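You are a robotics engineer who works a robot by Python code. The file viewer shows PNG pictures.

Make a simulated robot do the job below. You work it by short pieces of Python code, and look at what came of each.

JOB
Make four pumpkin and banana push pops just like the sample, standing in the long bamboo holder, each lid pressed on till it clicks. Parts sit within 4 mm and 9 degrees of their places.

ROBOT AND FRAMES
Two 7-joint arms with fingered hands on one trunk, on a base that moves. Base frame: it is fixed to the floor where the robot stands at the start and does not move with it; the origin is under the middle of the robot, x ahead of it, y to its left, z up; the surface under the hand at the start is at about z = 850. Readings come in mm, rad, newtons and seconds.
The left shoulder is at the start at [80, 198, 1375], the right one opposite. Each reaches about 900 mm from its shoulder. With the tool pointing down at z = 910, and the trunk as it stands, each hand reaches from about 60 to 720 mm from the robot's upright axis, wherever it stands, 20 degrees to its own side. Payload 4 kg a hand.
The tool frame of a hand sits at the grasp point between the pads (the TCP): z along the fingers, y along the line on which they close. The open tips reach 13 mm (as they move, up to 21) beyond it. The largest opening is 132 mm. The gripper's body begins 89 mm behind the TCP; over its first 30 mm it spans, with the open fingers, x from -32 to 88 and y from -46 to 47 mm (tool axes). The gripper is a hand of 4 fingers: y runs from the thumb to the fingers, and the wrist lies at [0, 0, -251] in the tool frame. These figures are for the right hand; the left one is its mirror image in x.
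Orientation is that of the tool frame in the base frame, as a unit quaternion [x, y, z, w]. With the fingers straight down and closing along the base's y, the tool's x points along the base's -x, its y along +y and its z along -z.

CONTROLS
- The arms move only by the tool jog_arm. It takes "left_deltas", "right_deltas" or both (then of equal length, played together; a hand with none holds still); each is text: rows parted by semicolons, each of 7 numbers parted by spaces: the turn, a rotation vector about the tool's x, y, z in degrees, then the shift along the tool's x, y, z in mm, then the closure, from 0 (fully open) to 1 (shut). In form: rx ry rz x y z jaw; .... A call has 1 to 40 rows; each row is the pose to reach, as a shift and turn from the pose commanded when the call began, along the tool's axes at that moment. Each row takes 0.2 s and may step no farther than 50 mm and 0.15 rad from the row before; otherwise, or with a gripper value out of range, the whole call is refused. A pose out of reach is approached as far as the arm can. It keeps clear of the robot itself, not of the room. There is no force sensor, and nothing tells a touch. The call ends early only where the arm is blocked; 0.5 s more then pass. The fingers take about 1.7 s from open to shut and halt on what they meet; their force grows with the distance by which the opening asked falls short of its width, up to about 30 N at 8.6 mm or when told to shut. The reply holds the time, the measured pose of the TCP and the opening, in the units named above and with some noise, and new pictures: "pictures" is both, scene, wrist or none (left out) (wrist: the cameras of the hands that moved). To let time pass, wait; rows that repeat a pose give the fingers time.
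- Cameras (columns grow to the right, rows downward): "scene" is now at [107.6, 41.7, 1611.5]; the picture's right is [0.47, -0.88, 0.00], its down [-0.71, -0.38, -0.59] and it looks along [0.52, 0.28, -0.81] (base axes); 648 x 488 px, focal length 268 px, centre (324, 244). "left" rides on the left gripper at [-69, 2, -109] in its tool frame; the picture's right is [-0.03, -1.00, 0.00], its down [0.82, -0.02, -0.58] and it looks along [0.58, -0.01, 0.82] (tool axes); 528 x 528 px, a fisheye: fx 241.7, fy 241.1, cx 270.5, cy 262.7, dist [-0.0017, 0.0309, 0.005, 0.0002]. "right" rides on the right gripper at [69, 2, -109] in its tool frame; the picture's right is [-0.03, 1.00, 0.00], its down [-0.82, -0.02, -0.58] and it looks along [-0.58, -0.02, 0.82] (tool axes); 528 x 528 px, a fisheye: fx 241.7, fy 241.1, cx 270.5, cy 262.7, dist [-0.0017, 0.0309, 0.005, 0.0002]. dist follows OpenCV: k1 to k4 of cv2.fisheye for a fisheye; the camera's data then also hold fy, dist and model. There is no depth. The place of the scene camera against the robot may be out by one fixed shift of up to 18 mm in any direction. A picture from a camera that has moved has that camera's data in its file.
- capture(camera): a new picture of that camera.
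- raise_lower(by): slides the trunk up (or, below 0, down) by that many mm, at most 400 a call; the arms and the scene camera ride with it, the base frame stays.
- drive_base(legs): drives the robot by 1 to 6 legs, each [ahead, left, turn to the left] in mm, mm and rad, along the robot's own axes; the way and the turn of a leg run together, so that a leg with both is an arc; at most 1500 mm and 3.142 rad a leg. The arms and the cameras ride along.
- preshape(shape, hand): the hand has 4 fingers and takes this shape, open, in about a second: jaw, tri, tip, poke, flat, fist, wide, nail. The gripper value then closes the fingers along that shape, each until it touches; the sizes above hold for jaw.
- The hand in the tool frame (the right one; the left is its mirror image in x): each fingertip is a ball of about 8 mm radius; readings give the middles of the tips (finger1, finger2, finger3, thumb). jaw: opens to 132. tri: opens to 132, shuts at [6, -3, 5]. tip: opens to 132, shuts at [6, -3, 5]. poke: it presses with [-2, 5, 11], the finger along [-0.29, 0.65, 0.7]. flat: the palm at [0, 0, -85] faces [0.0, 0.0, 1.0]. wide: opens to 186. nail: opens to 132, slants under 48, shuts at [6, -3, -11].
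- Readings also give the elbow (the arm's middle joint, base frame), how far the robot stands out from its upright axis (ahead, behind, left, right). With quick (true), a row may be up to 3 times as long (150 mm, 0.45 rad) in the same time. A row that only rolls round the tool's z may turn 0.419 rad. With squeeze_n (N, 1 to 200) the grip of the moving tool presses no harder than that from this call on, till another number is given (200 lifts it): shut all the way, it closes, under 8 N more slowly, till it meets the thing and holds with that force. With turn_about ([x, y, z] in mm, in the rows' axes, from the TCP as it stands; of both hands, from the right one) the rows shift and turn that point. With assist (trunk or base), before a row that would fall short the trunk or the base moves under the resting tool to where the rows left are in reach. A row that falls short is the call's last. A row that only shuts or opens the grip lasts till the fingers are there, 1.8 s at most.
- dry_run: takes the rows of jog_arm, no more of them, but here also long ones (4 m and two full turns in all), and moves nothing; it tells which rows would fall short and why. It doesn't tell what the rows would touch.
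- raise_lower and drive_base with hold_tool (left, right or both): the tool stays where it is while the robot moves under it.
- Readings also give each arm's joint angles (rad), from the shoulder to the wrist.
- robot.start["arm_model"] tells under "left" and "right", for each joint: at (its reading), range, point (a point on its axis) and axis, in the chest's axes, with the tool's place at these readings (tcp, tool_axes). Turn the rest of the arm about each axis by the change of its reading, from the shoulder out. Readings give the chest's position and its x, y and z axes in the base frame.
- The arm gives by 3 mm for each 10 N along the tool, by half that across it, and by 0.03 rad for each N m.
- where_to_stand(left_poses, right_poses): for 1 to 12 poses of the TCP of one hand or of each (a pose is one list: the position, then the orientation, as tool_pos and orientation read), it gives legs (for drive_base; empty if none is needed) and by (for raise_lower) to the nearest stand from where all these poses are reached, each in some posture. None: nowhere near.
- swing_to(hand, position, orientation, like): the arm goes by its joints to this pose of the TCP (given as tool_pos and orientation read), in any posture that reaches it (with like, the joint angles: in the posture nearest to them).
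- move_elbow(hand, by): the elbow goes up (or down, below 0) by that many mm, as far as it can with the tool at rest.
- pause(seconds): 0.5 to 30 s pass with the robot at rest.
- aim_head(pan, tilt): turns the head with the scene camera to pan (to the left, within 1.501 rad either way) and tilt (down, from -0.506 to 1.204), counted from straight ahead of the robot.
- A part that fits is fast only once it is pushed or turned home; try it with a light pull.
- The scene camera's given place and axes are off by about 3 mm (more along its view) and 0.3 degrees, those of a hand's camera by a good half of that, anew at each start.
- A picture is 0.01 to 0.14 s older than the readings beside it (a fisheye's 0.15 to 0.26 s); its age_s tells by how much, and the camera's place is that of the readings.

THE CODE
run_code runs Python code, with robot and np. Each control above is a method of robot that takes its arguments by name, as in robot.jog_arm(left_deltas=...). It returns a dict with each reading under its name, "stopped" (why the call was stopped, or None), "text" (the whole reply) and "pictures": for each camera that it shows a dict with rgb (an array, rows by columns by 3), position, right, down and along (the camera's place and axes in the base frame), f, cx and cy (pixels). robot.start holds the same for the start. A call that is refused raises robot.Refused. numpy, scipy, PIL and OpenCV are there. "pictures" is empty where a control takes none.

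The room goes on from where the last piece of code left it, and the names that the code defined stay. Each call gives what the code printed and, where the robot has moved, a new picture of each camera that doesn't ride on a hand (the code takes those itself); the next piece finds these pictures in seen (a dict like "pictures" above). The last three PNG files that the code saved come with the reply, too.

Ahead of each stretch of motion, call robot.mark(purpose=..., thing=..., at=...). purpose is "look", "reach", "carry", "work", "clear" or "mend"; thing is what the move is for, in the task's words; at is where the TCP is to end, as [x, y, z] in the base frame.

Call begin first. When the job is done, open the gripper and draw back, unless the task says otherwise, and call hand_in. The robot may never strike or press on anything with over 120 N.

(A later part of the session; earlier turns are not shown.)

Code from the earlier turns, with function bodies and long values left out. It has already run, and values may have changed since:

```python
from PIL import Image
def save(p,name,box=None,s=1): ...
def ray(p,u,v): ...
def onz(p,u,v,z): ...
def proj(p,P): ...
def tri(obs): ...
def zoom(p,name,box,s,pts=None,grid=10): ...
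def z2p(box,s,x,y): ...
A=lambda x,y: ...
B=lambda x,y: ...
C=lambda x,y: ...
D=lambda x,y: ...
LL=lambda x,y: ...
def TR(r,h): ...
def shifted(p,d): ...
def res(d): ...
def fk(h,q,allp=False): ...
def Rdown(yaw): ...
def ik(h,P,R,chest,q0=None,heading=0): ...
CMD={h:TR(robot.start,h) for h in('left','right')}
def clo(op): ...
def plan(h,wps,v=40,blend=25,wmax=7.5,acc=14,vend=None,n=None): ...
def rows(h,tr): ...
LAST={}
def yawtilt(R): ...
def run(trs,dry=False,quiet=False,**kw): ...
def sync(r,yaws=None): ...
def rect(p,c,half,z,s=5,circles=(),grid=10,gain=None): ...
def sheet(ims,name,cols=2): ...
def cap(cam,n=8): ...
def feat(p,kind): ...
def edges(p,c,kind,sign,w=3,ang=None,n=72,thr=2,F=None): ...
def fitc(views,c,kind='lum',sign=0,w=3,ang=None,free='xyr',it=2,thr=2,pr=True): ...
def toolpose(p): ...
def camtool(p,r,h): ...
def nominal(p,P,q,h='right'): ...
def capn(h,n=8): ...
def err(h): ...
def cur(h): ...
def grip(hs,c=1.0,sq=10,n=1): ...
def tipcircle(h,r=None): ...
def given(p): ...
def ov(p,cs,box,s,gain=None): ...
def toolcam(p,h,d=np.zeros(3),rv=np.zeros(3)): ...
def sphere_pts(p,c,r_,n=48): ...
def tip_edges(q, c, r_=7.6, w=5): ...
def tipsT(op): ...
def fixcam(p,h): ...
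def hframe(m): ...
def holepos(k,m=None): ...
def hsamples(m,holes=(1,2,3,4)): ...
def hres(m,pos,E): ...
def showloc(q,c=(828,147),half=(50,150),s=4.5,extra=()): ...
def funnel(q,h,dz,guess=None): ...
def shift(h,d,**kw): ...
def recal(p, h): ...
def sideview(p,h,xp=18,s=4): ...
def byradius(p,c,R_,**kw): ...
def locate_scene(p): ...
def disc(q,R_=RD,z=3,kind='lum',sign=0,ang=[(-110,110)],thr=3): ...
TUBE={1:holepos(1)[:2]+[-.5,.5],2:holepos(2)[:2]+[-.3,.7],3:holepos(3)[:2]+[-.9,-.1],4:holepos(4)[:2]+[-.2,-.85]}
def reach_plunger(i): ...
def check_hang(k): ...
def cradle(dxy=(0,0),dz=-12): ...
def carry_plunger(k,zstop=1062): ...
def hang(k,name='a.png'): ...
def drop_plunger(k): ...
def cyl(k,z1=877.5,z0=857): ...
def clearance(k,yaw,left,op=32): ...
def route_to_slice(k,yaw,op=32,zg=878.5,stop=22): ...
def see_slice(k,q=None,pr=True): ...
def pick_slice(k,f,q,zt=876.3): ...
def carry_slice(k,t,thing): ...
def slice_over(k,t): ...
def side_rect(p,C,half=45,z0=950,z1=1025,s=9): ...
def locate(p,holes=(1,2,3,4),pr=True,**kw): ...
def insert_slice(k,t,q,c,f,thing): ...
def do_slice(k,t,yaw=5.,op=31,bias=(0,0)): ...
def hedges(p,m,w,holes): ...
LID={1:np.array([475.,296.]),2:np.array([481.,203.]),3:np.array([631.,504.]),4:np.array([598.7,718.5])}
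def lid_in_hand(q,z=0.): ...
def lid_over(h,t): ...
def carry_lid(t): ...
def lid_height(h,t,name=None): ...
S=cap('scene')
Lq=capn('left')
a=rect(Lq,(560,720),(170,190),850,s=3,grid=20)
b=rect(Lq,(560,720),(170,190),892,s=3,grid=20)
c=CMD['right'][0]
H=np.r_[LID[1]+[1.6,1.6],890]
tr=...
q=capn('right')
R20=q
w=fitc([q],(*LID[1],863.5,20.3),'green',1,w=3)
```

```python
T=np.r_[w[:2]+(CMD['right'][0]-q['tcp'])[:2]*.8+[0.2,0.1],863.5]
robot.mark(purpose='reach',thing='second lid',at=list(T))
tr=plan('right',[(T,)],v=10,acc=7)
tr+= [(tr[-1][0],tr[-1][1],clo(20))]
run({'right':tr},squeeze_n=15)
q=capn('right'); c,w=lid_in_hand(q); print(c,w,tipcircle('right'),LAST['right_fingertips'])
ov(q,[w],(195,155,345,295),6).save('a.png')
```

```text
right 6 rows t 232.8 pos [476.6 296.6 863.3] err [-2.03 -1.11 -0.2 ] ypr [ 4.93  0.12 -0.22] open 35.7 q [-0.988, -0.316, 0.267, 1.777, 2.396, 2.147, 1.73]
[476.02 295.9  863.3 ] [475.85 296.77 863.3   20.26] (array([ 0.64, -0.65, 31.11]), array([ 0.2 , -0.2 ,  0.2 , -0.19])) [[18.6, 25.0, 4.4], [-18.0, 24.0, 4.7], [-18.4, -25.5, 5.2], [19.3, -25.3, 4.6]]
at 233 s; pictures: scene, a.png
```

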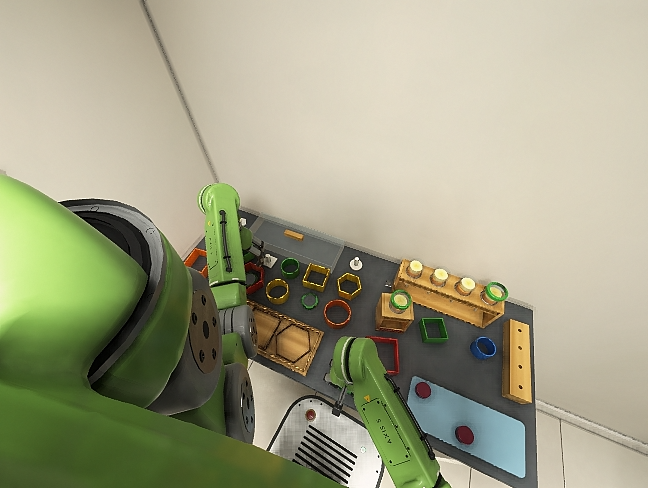

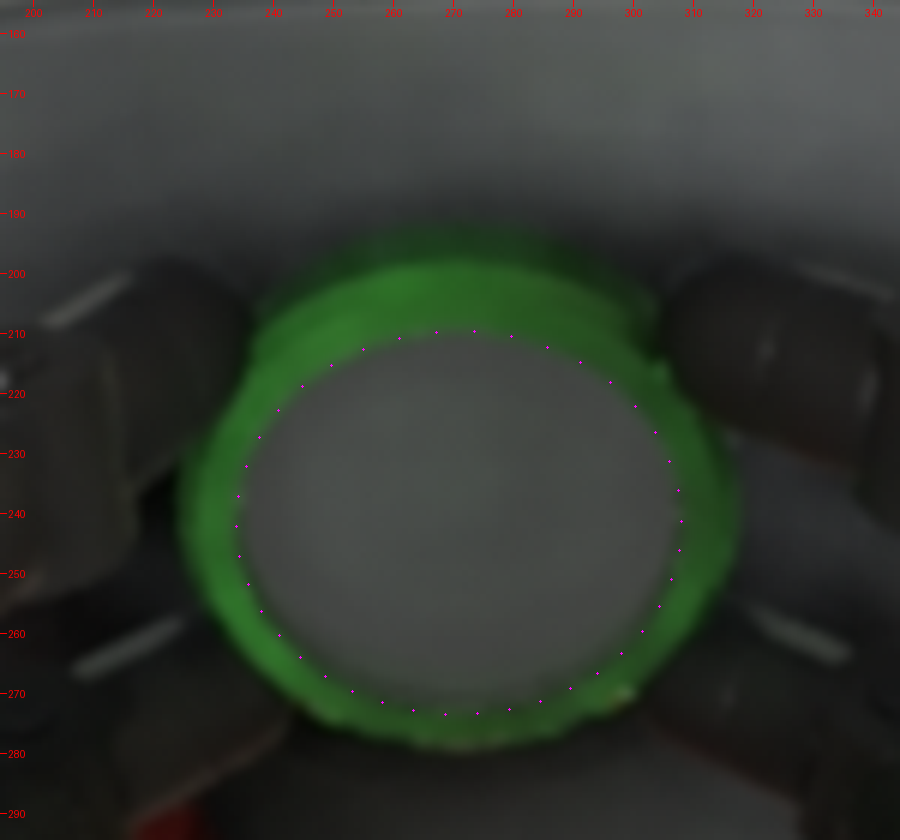

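```python
carry_lid(3)
q,c,w,im=lid_over('right',3); R21=q
im.save('a.png'); save(q,'b.png',s=2)
```

```text
18 rows every row is in reach
right fingertips at the last pose, as now bent (base frame): [[811.0, 135.0, 1023.0], [846.0, 137.0, 1022.0], [851.0, 89.0, 1022.0], [814.0, 85.0, 1022.0]]
right 18 rows t 236.8 pos [ 830.6  111.6 1026.4] err [-1.59 -2.01 -1.1 ] ypr [ 4.93  0.12 -0.22] open 35.6 q [-0.099, 0.26, 0.813, 0.801, 2.232, 2.393, 0.679]
locate d [-0.09  1.02  0.66] (free [-0.16  0.97  0.91] ) n 233 mad 0.16
tips [ 830.04  113.12 1027.06] window [ 829.68  112.87 1027.06   20.26] to go (tips) [ 0.16 -1.06] (window) [ 0.51 -0.81] cmd-true [1.68 0.99 0.44]
at 237 s; pictures: scene, a.png, b.png
```

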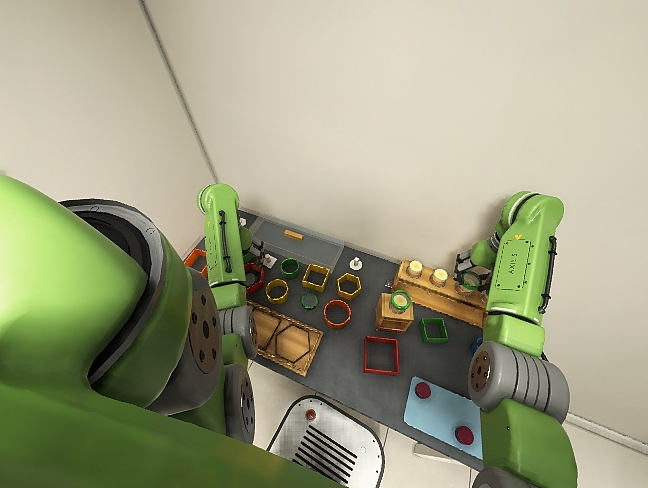

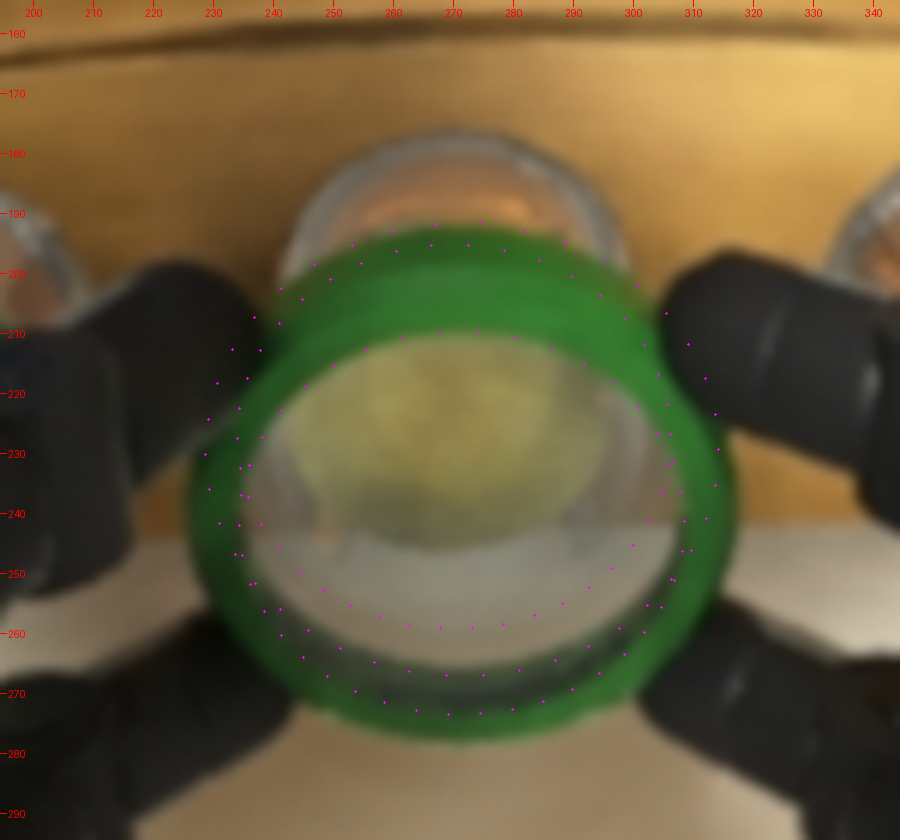

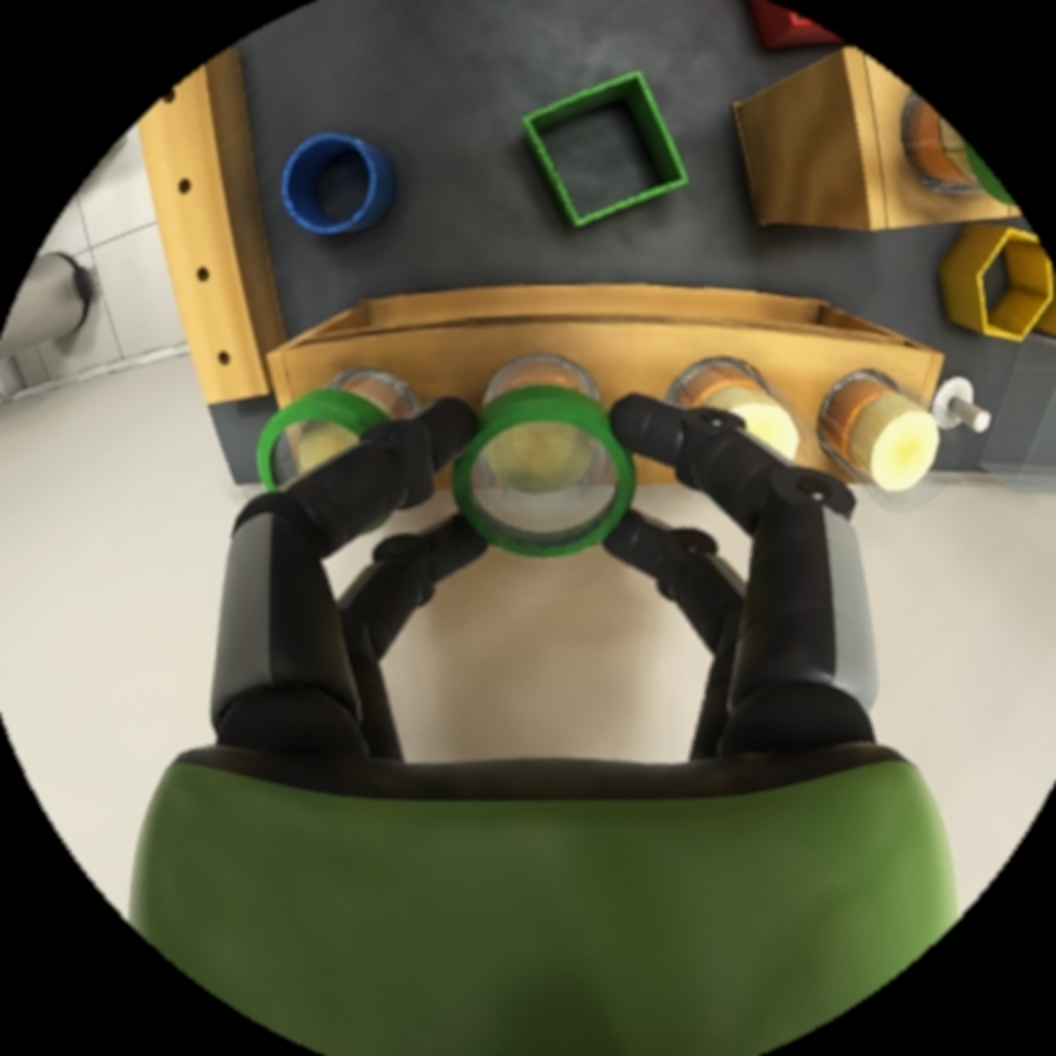

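```python
T=CMD['right'][0]+[0.3,-0.9,0]; T[2]=1012.5
robot.mark(purpose='carry',thing='lid onto its push pop',at=list(T))
run({'right':plan('right',[(np.r_[T[:2],1024],),(T,)],v=4,blend=2,acc=4)})
q,im=lid_height('right',3); R22=q; im.save('a.png')
print(fitc([q],(*TUBE[3],1013.5,20.3),'green',1,w=2.5))
```

```text
right 5 rows t 238.3 pos [ 831.1  111.6 1013.7] err [-1.39 -1.11  1.2 ] ypr [ 5.04  0.01 -0.23] open 35.4 q [-0.098, 0.265, 0.77, 0.815, 2.267, 2.344, 0.71]
free d [-0.33  0.44  0.12] tcp [ 830.77  112.04 1013.82] window [ 830.22  112.24 1013.82   20.32] lid top by size [ 829.99  112.23 1014.21] rel tcp [-0.79  0.19  0.39] tips [[18.5, 24.8, 4.0], [-18.5, 24.0, 4.7], [-17.9, -23.2, 5.5], [19.4, -23.3, 5.0]]
fit [ 830.41  112.26 1013.5    20.38] n 72 mad 0.09
[ 830.41  112.26 1013.5    20.38]
at 238 s; pictures: scene, a.png
```

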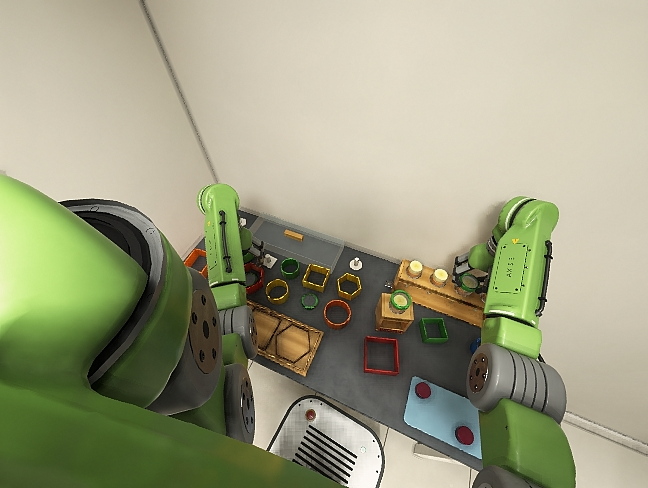

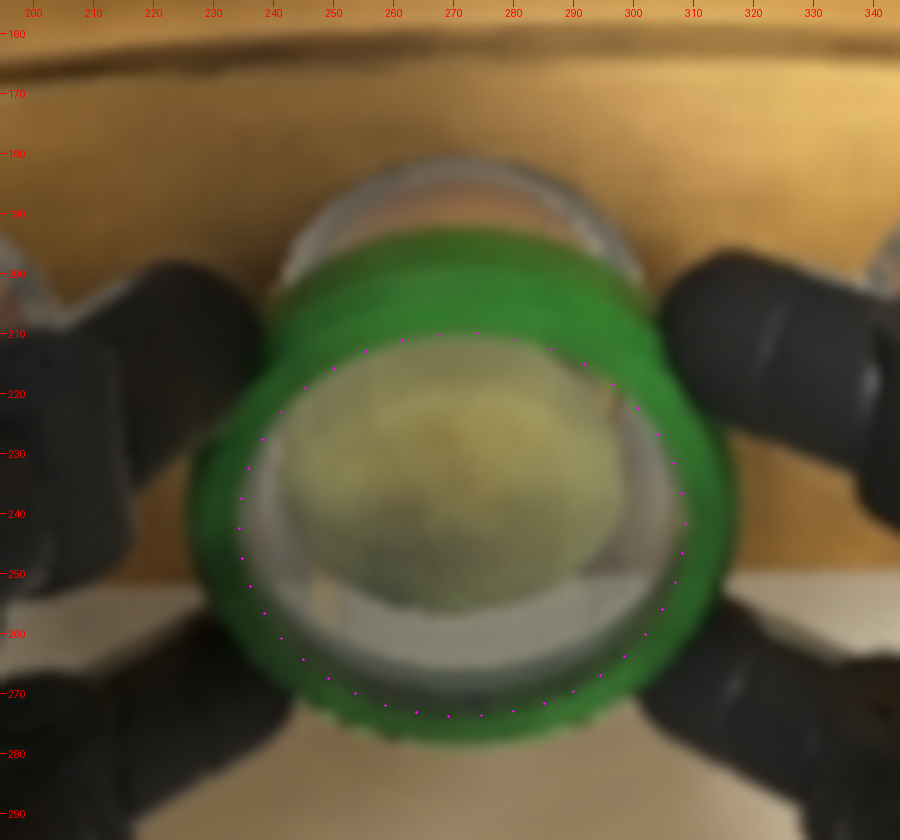

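```python
def press(h,dzs=(0,1.5,3.5,5.5,7.5,9,9),sq=28):
    P,R=CMD[h]
    robot.mark(purpose='work',thing='press the lid on till it clicks',at=[P[0],P[1],1011])
    return run({h:[(P-[0,0,dz],R,clo(15)) for dz in dzs]},squeeze_n=sq)
press('right')
q,im=lid_height('right',3); R23=q; im.save('a.png')
print(fitc([q],(*TUBE[3],1013.5,20.3),'green',1,w=2.5))
```

```text
right 7 rows t 239.8 pos [ 831.8  112.2 1012.1] err [-0.69 -0.51  8.6 ] ypr [ 5.04 -0.33 -0.24] open 35.6 q [-0.098, 0.276, 0.75, 0.817, 2.281, 2.327, 0.724]
free d [-0.62 -0.05 -0.09] tcp [ 831.18  112.15 1012.01] window [ 831.15  112.39 1012.01   20.61] lid top by size [ 829.94  112.31 1013.99] rel tcp [-1.24  0.16  1.97] tips [[18.3, 23.8, 3.7], [-18.0, 24.1, 3.5], [-18.6, -22.9, 3.4], [18.8, -22.9, 4.4]]
fit [ 830.25  112.33 1013.5    20.34] n 72 mad 0.08
[ 830.25  112.33 1013.5    20.34]
at 240 s; pictures: scene, a.png
```

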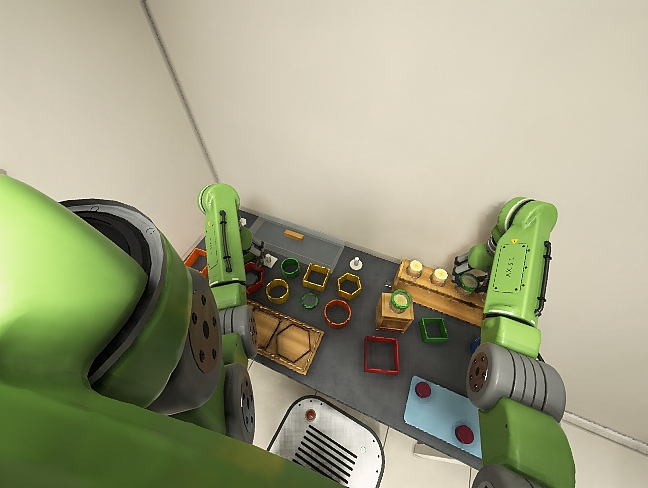

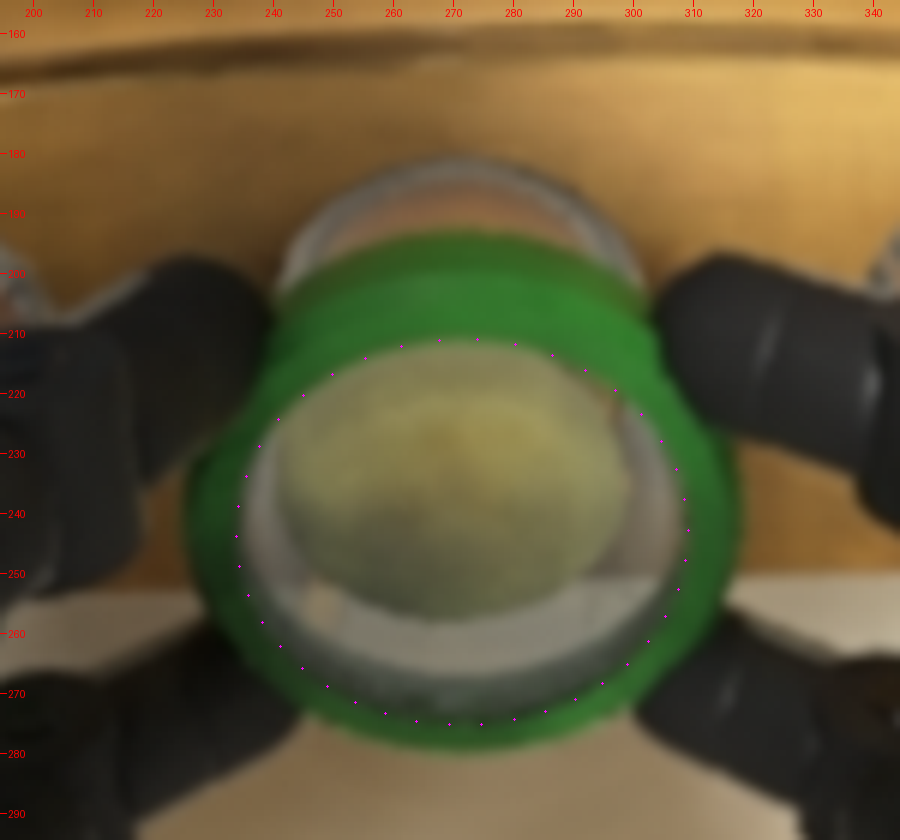

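```python
def pull(h,z):
    P,R=CMD[h]
    robot.mark(purpose='work',thing='light pull to check the lid',at=[P[0],P[1],z])
    return run({h:plan(h,[(np.r_[P[:2],z],)],v=5,acc=5)})
pull('right',1019)
q,im=lid_height('right',3); R24=q
sheet([ov(R23,[],(205,165,335,290),6),ov(R24,[],(205,165,335,290),6)],'a.png')
```

```text
right 5 rows t 241.3 pos [ 831.5  110.  1018.5] err [-0.99 -2.71 -0.5 ] ypr [ 5.04  0.01 -0.23] open 35.1 q [-0.098, 0.264, 0.782, 0.815, 2.255, 2.363, 0.698]
free d [-0.52  1.52 -0.68] tcp [ 830.98  111.52 1017.82] window [ 830.2   111.52 1017.82   20.39] lid top by size [ 829.72  111.49 1018.63] rel tcp [-1.25 -0.03  0.81] tips [[18.3, 23.8, 3.7], [-18.0, 24.1, 3.5], [-18.7, -23.6, 4.0], [20.0, -23.8, 3.8]]
at 241 s; pictures: scene, a.png
```

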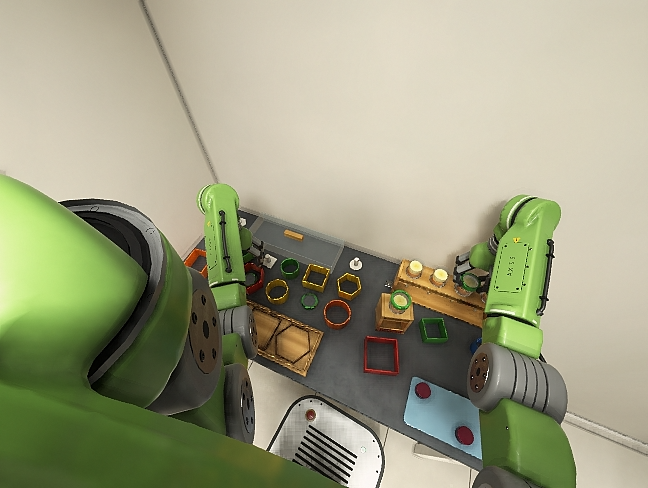

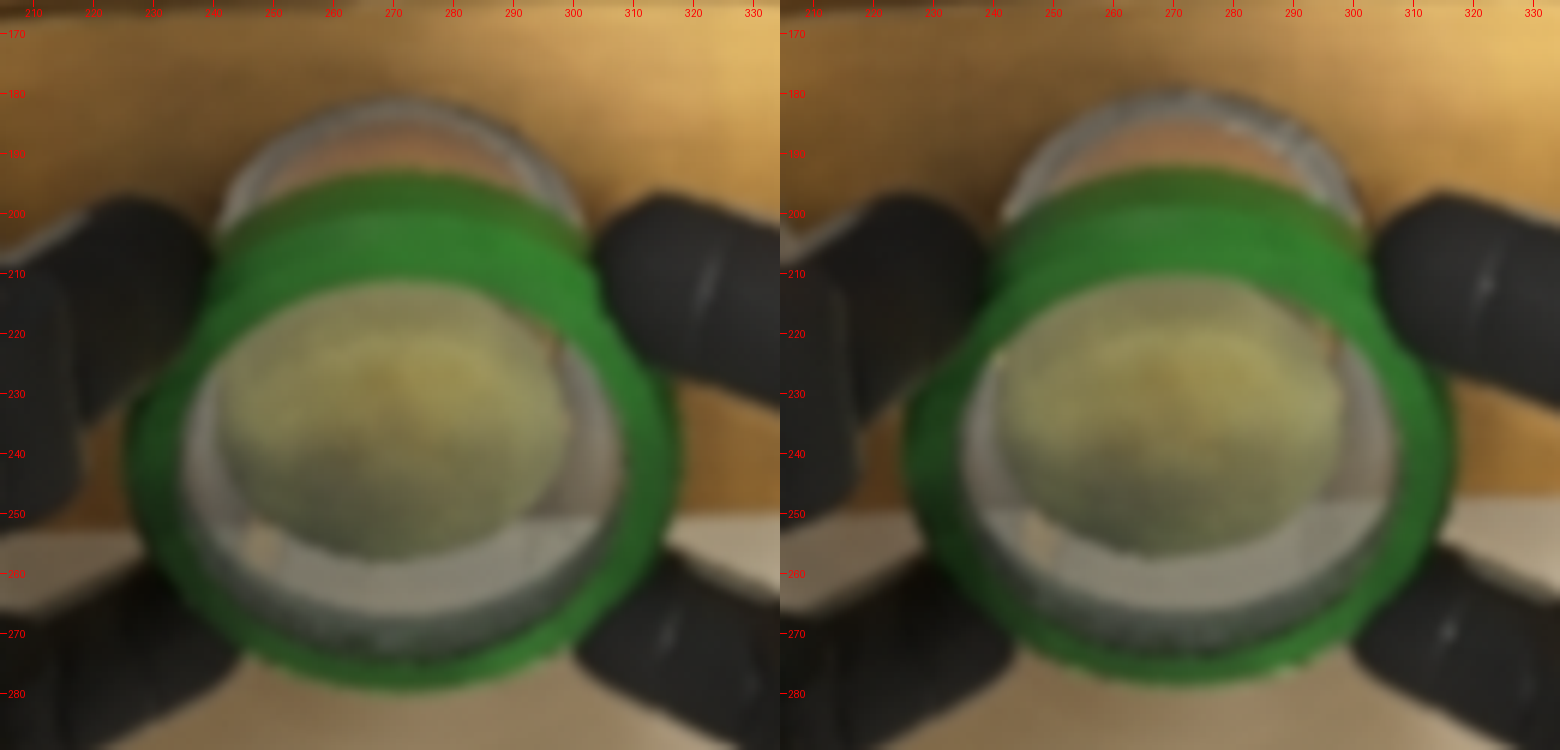

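```python
P,R=CMD['right']
robot.mark(purpose='carry',thing='push pop back into its hole',at=[P[0],P[1],1012])
tr=plan('right',[(np.r_[P[:2],1012.0],)],v=4,acc=4)
run({'right':tr})
q,im=lid_height('right',3); im.save('a.png')
P=CMD['right'][0]
robot.mark(purpose='clear',thing='finished push pop',at=[650,20,1085])
run({'right':[(P,R,clo(46))]})
q=locate(capn('right')); R25=q; print(fitc([q],(*TUBE[3],1013.5,20.3),'green',1,w=2.5))
ov(q,[],(195,155,345,295),6).save('b.png')
```

```text
right 3 rows t 242.4 pos [ 832.7  110.9 1013.7] err [ 0.21 -1.81  1.7 ] ypr [ 5.16  0.02 -0.34] open 35.6 q [-0.098, 0.265, 0.766, 0.82, 2.265, 2.346, 0.71]
free d [-2.26  1.41 -0.52] tcp [ 830.44  112.31 1013.18] window [ 830.37  112.03 1013.18   20.45] lid top by size [ 829.72  111.99 1014.26] rel tcp [-0.72 -0.31  1.08] tips [[18.3, 23.8, 3.7], [-18.0, 24.1, 3.5], [-18.7, -23.6, 4.0], [20.0, -23.8, 3.8]]
right 1 rows t 243.9 pos [ 830.8  111.  1012.3] err [-1.69 -1.71  0.3 ] ypr [ 5.04  0.12 -0.22] open 46.1 q [-0.098, 0.265, 0.764, 0.82, 2.267, 2.344, 0.712]
locate d [-0.64  0.2  -0.35] (free [-0.49  0.36 -0.82] ) n 224 mad 0.23
fit [ 830.26  111.77 1013.5    20.39] n 72 mad 0.09
[ 830.26  111.77 1013.5    20.39]
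at 244 s; pictures: scene, a.png, b.png
```

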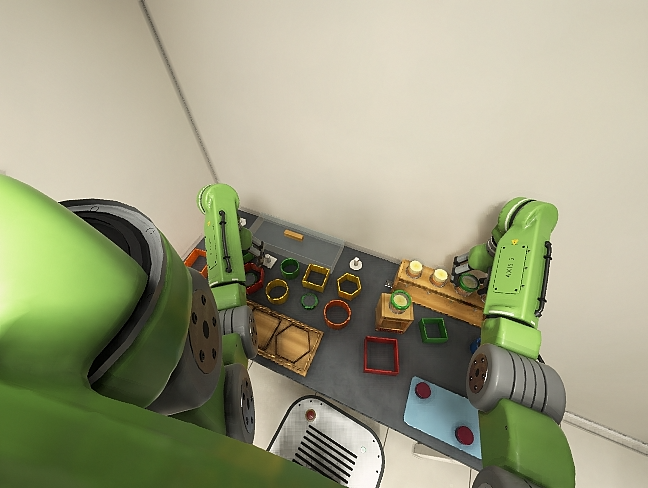

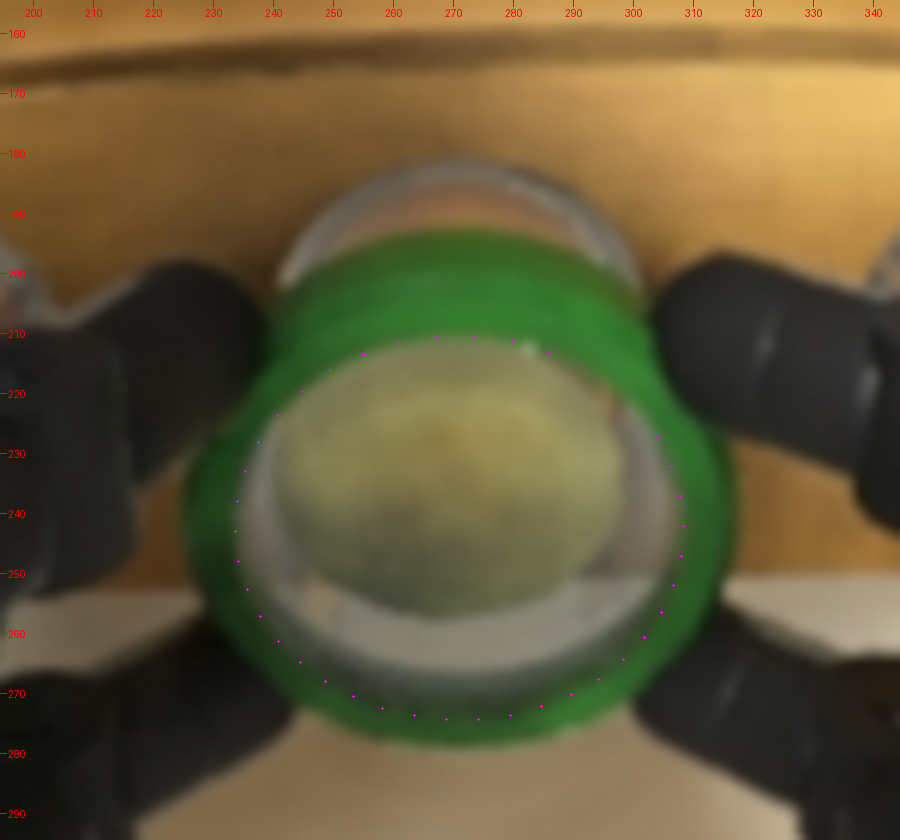

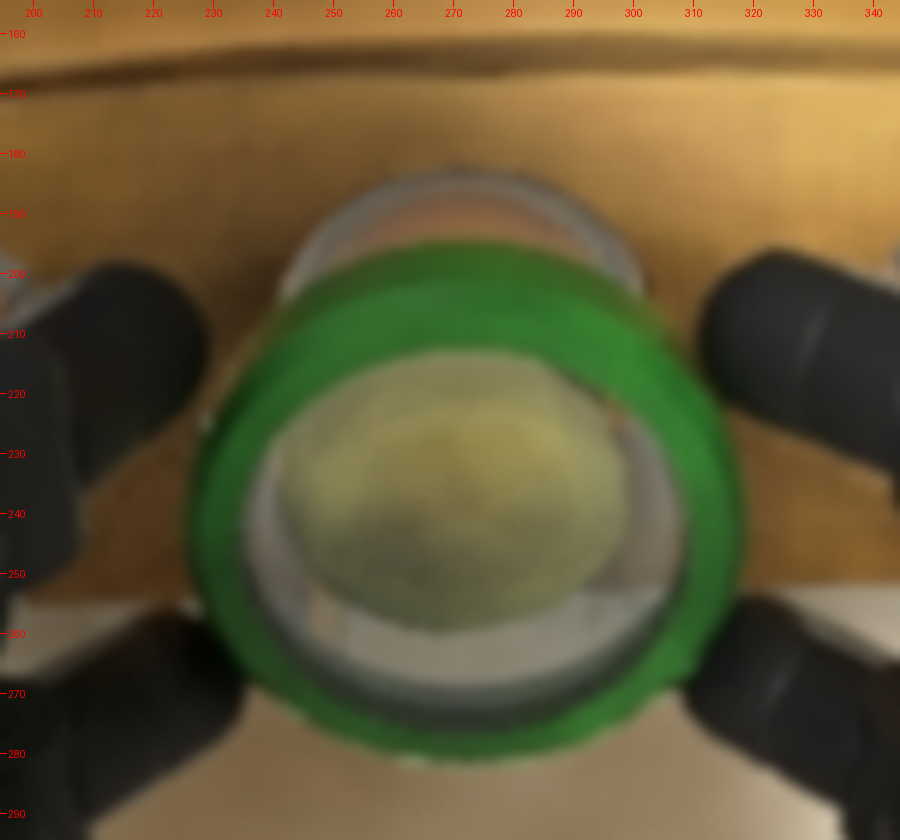

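```python
P,R=CMD['right']
tr=plan('right',[(P+[0,0,40],),((680,-10,1065),Rdown(15),clo(100))],v=[16,40],blend=14)
d=run({'right':tr},dry=True)
if 'every row' in d['text']:
    robot.mark(purpose='clear',thing='finished push pop',at=[680,-10,1065])
    run({'right':tr})
    R26=capn('right'); save(R26,'a.png',s=2)
L16=capn('left'); print(L16['tcp'],CMD['left'][0])
def hexpts(c,z,Rc,a0,n=8):
    V=[np.array([c[0]+Rc*np.cos(np.radians(a0+60*k)),c[1]+Rc*np.sin(np.radians(a0+60*k)),z]) for k in range(7)]
    return [V[k]+(V[k+1]-V[k])*t for k in range(6) for t in np.linspace(0,1,n,endpoint=False)]
zoom(L16,'b.png',(195,100,355,255),6,pts=hexpts((602.5,714.8),892,48.3,91.8)+hexpts((602.5,714.8),850,45.5,91.8))
```

```text
10 rows every row is in reach
right fingertips at the last pose, as now bent (base frame): [[653.0, 14.0, 1060.0], [688.0, 22.0, 1060.0], [704.0, -36.0, 1060.0], [668.0, -46.0, 1060.0]]
right 10 rows t 246.4 pos [ 678.3  -13.3 1064.9] err [-1.7 -3.3 -0.1] ypr [15.17 -0.1  -0.13] open 95.6 q [0.204, -0.565, 1.536, 1.018, 2.056, 2.627, 0.019]
[616.7 721.8 958.9] [618. 722. 955.]
at 246 s; pictures: scene, a.png, b.png
```

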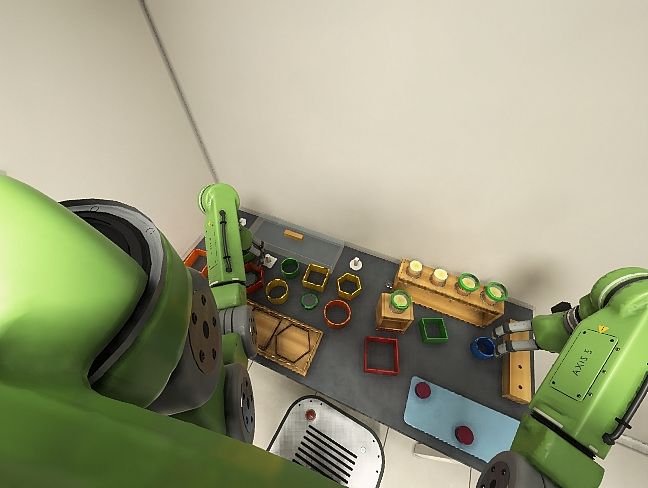

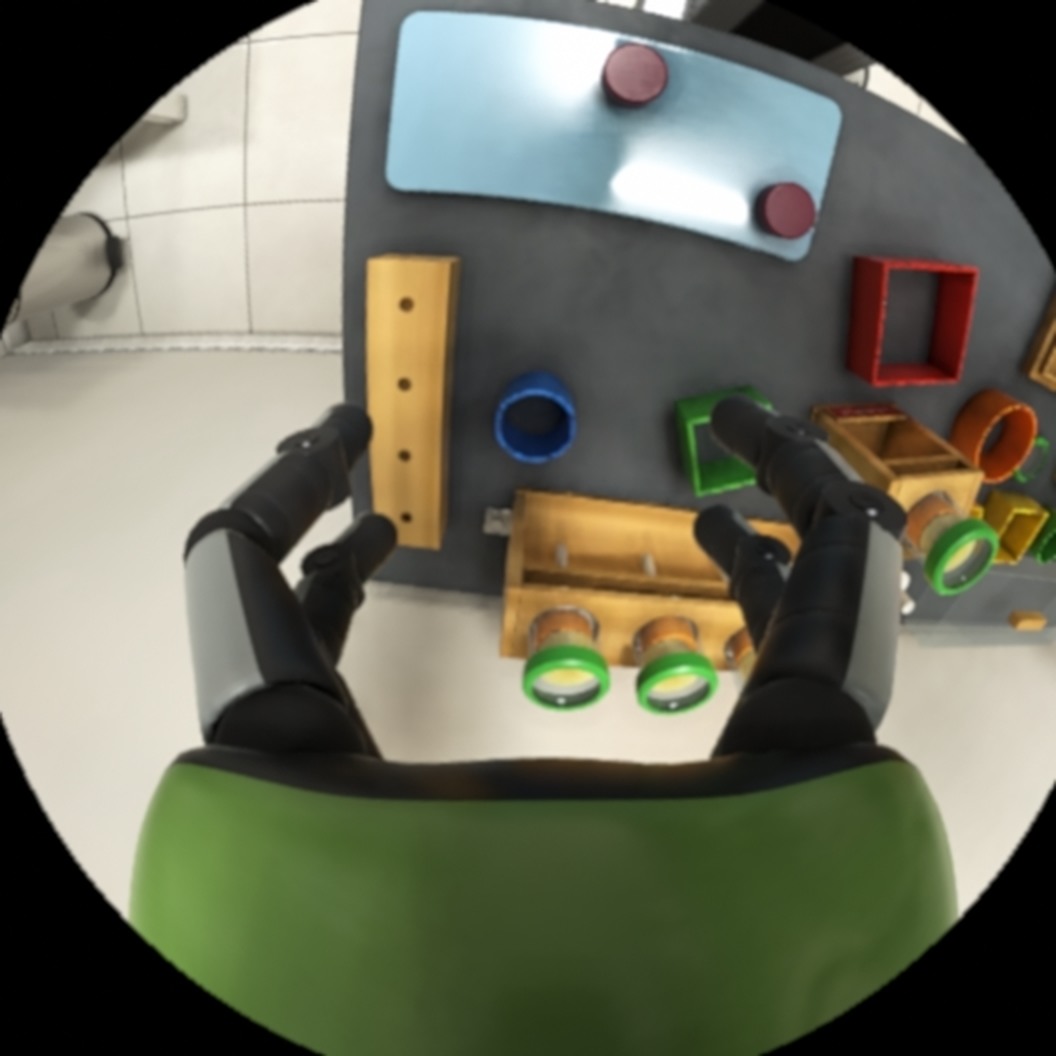

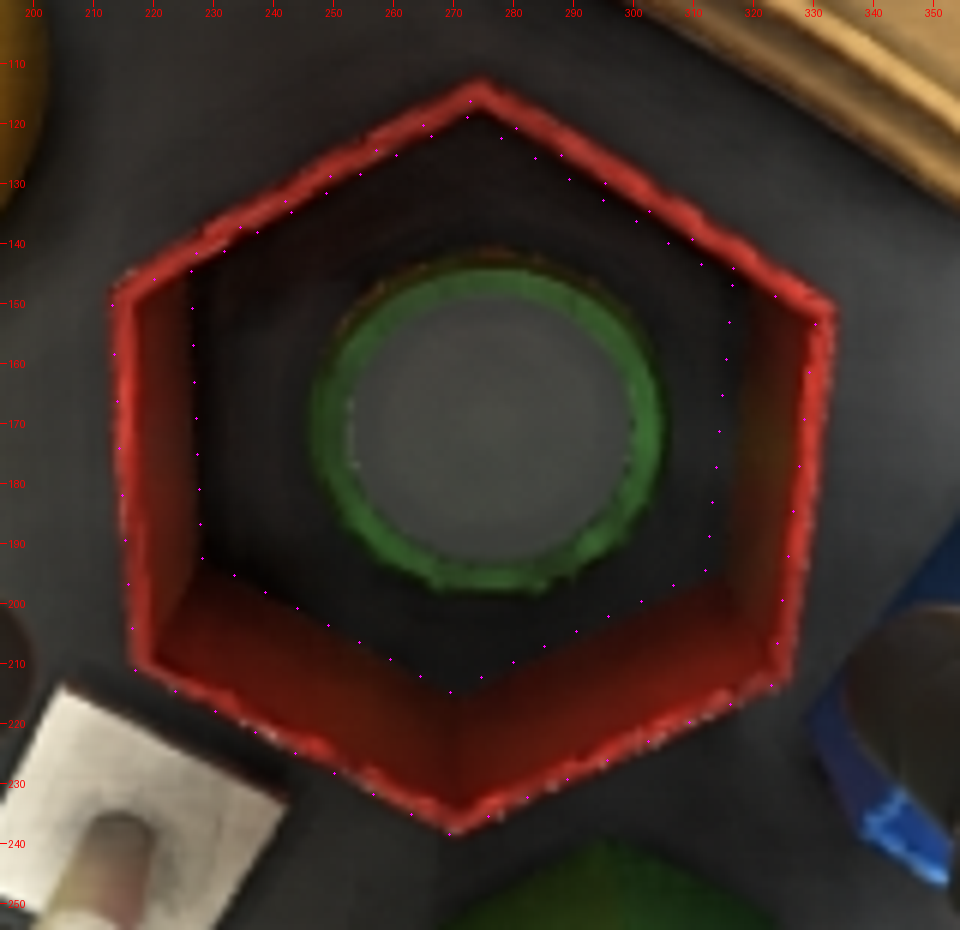

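```python
HEX0=np.array([601.6,714.9]); YH=-148.2
T=np.r_[HEX0+[1.4,0.6],881.5]
tr=plan('left',[(np.r_[T[:2],915],Rdown(YH),clo(96)),(T,)],v=[14,10],blend=10,acc=8)
print(len(tr),[ (np.round(t[0],1),round(132*(1-t[2]))) for t in tr])
robot.mark(purpose='reach',thing='red hexagon cutter that rings a lid',at=list(T))
run({'left':tr})
L17=capn('left'); print(LAST['left_fingertips'])
zoom(L17,'a.png',(130,110,410,350),4,pts=hexpts(HEX0,892,49.3,91.8)+hexpts(HEX0,850,46.3,91.8))
```

```text
9 [(array([617.1, 721.6, 952.6]), 72), (array([614.4, 720.4, 945.3]), 76), (array([610. , 718.5, 933.7]), 84), (array([605.6, 716.6, 921.8]), 92), (array([603.6, 715.8, 913.1]), 96), (array([603. , 715.5, 903.6]), 96), (array([603. , 715.5, 894.2]), 96), (array([603. , 715.5, 885.1]), 96), (array([603. , 715.5, 881.5]), 96)]
left 9 rows t 249.2 pos [602.2 712.8 883.2] err [-0.8 -2.7  1.7] ypr [-147.95   -0.11   -0.03] open 93.6 q [0.74, -0.22, 0.709, 1.187, 0.698, -2.066, -1.058]
[[-18.6, 55.0, 4.5], [18.2, 55.3, 5.0], [17.5, -56.5, 5.5], [-17.9, -56.1, 4.5]]
at 249 s; pictures: scene, a.png
```

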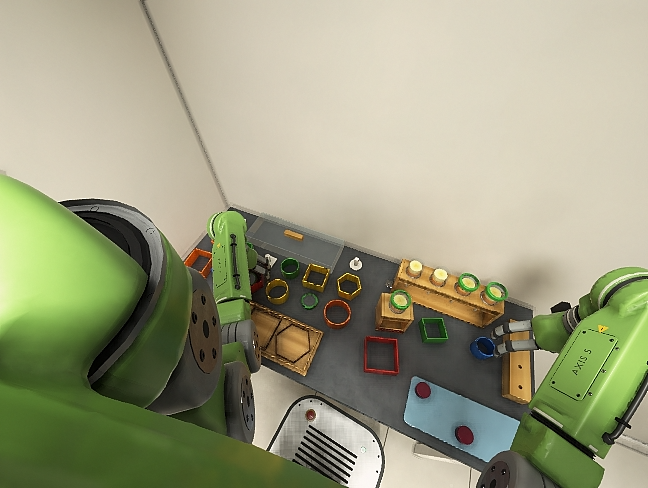

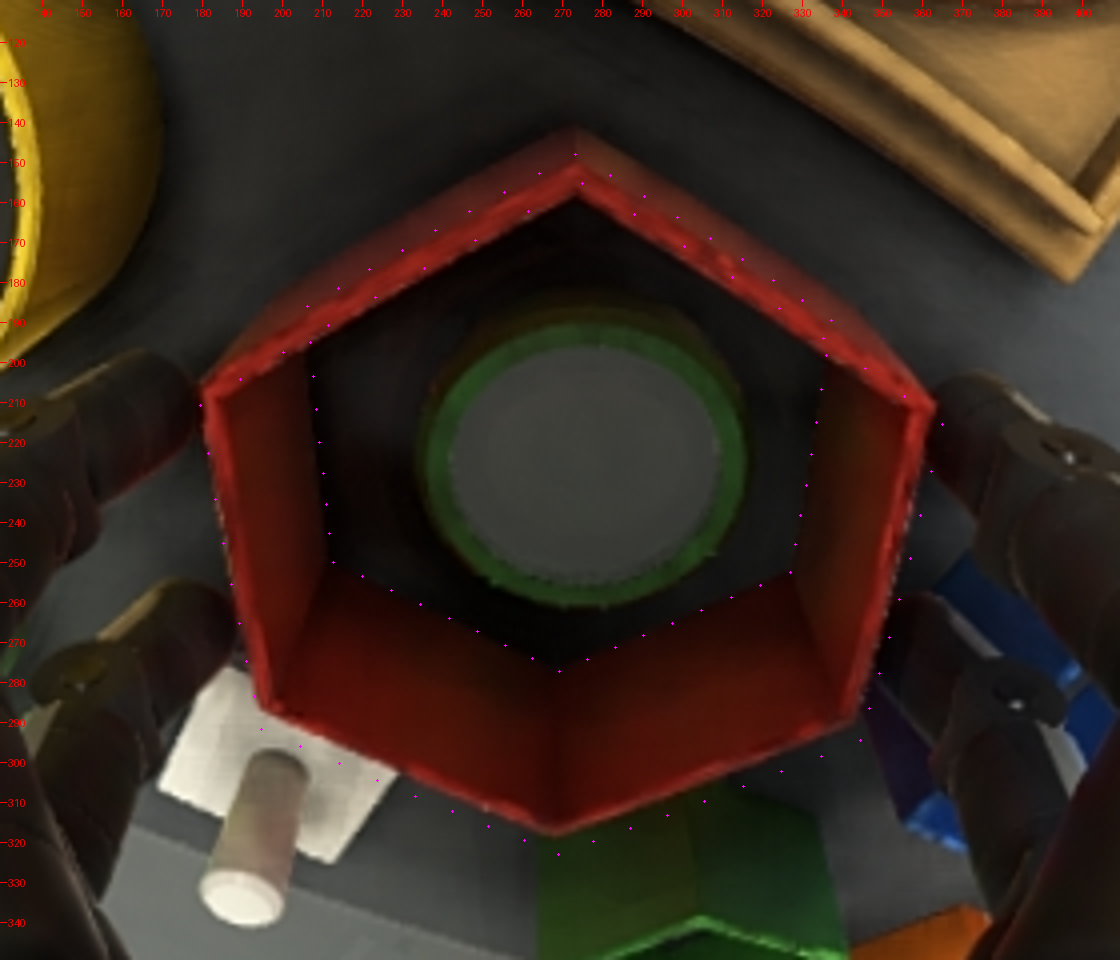

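```python
P,R=CMD['left']
run({'left':[(P,R,clo(70))]},squeeze_n=10)
print(LAST['left_fingertips'])
L18=capn('left')
save(L18,'a.png',s=2)
for z in (858,862,866,870):
    print(z,fitc([L16],(478,692,z,47.5),'lum',0,w=2,ang=None,pr=False))
sheet([rect(L16,(490,690),(75,80),862,s=5),rect(R20,(490,560),(75,170),862,s=3)],'b.png',cols=1)
```

```text
left 1 rows t 250.2 pos [602.  714.  883.8] err [-1.  -1.5  2.3] ypr [-147.95   -0.11   -0.03] open 83.8 q [0.742, -0.218, 0.71, 1.187, 0.7, -2.068, -1.058]
[[-17.7, 47.5, 7.1], [17.5, 47.7, 5.5], [17.9, -50.0, 5.9], [-17.9, -50.5, 6.0]]
858 [477.2  691.56 858.    48.19]
862 [477.22 691.53 862.    48.61]
866 [478.28 691.32 866.    48.24]
870 [479.03 693.44 870.    46.3 ]
at 250 s; pictures: scene, a.png, b.png
```

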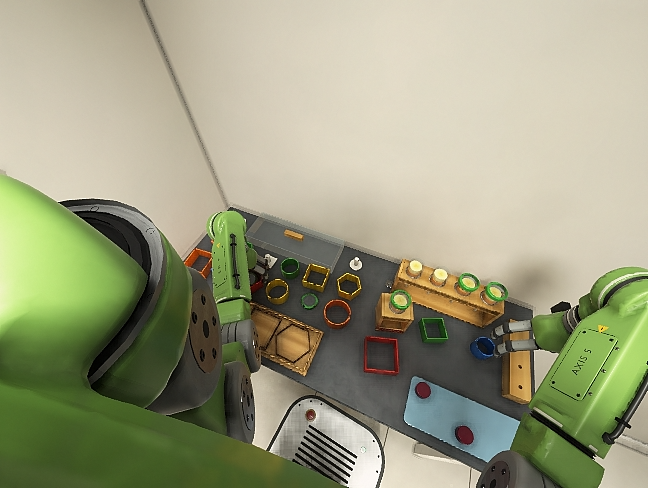

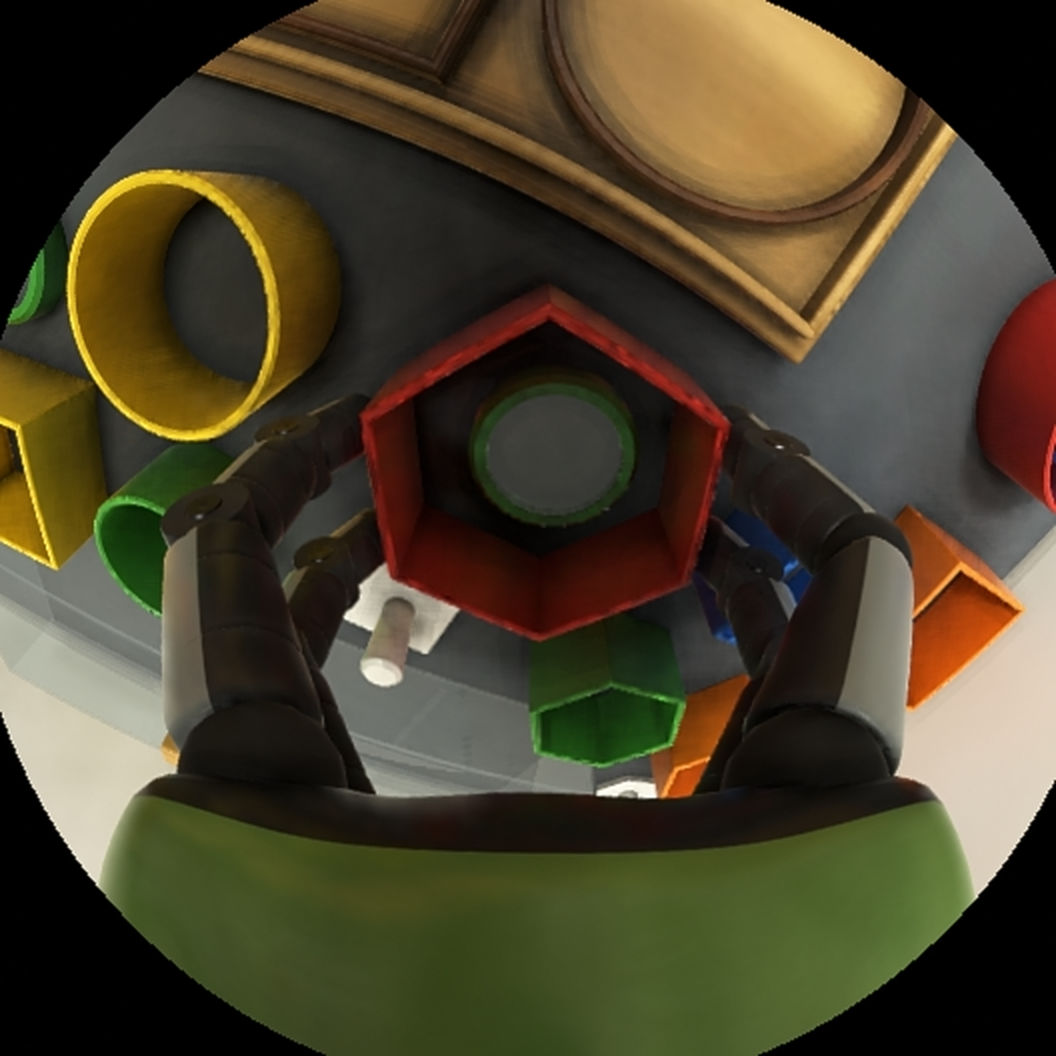

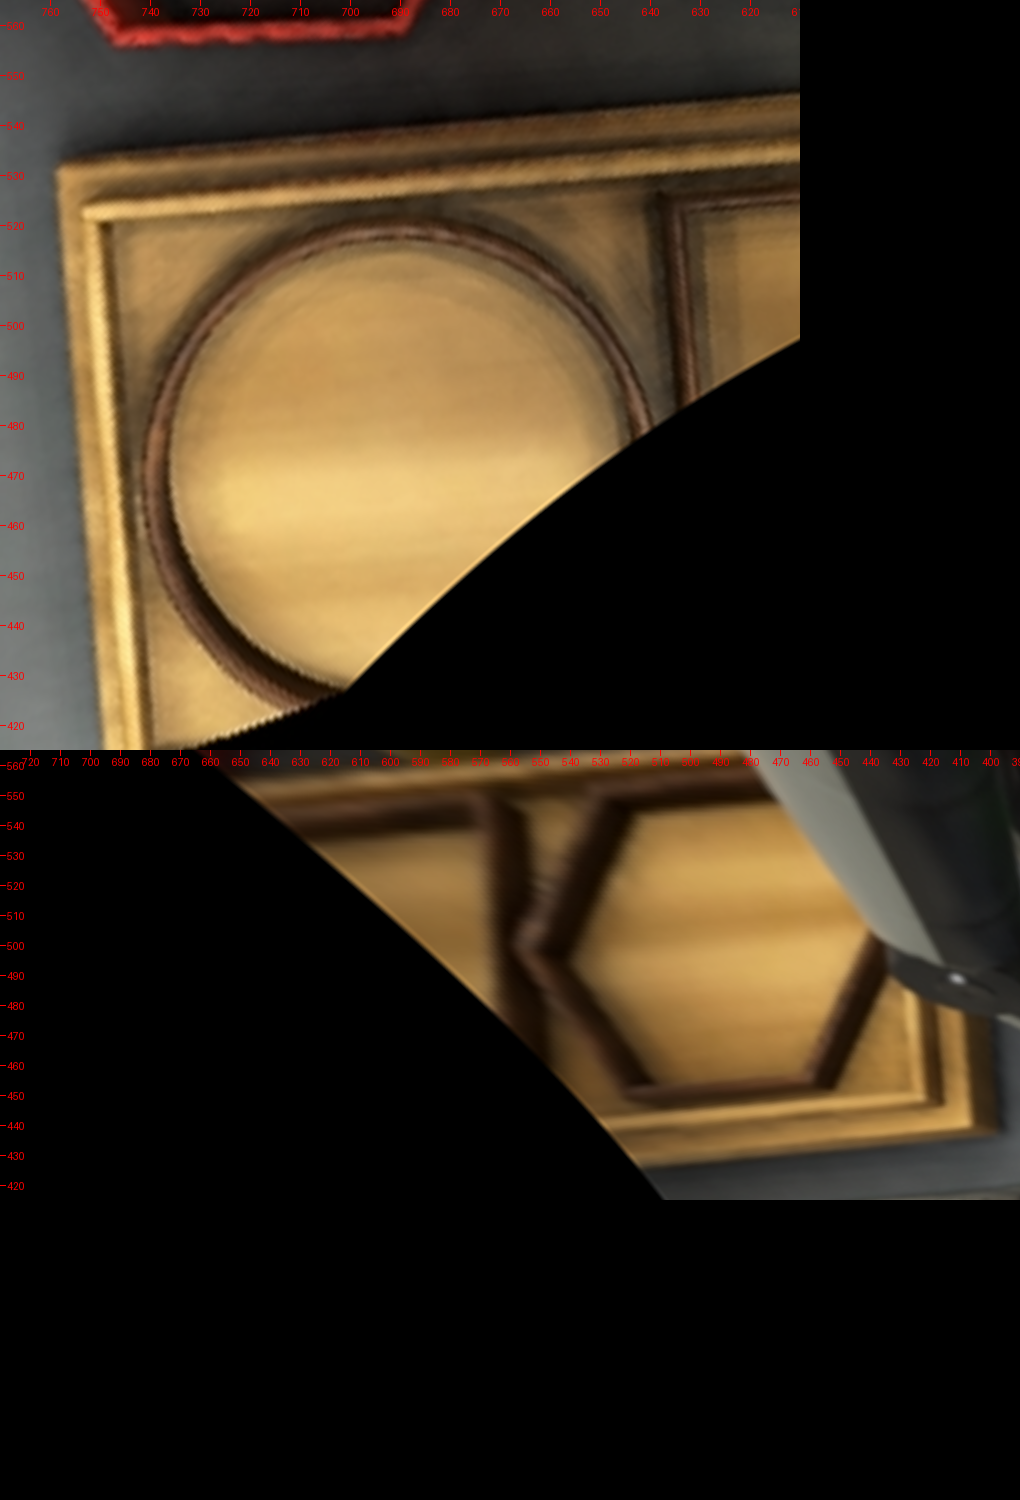

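```python
P,R=CMD['left']; HEXCMD=P.copy()
PARK=np.array([479.5,652.5])
tr=plan('left',[(P+[0,0,44],),(np.r_[PARK,P[2]+44],),(np.r_[PARK,P[2]+29],)],v=[12,32,10],blend=[14,12],acc=10)
d=run({'left':tr},dry=True)
if 'every row' in d['text']:
    robot.mark(purpose='carry',thing='red hexagon cutter aside onto the tray',at=[PARK[0],PARK[1],898])
    run({'left':tr})
    L19=capn('left'); save(L19,'a.png',s=2)
    sheet([rect(p,(490,670),(65,90),z,s=4.4) for z in (862,868) for p in (L16,L19)],'b.png')
```

```text
12 rows every row is in reach
left fingertips at the last pose, as now bent (base frame): [[489.0, 601.0, 905.0], [520.0, 620.0, 905.0], [468.0, 704.0, 905.0], [437.0, 685.0, 905.0]]
left 12 rows t 253.1 pos [478.  651.2 911.4] err [-1.5 -1.3  0.9] ypr [-147.95   -0.11   -0.03] open 68.9 q [0.892, -0.73, 0.852, 1.623, 0.759, -2.173, -1.147]
at 253 s; pictures: scene, a.png, b.png
```

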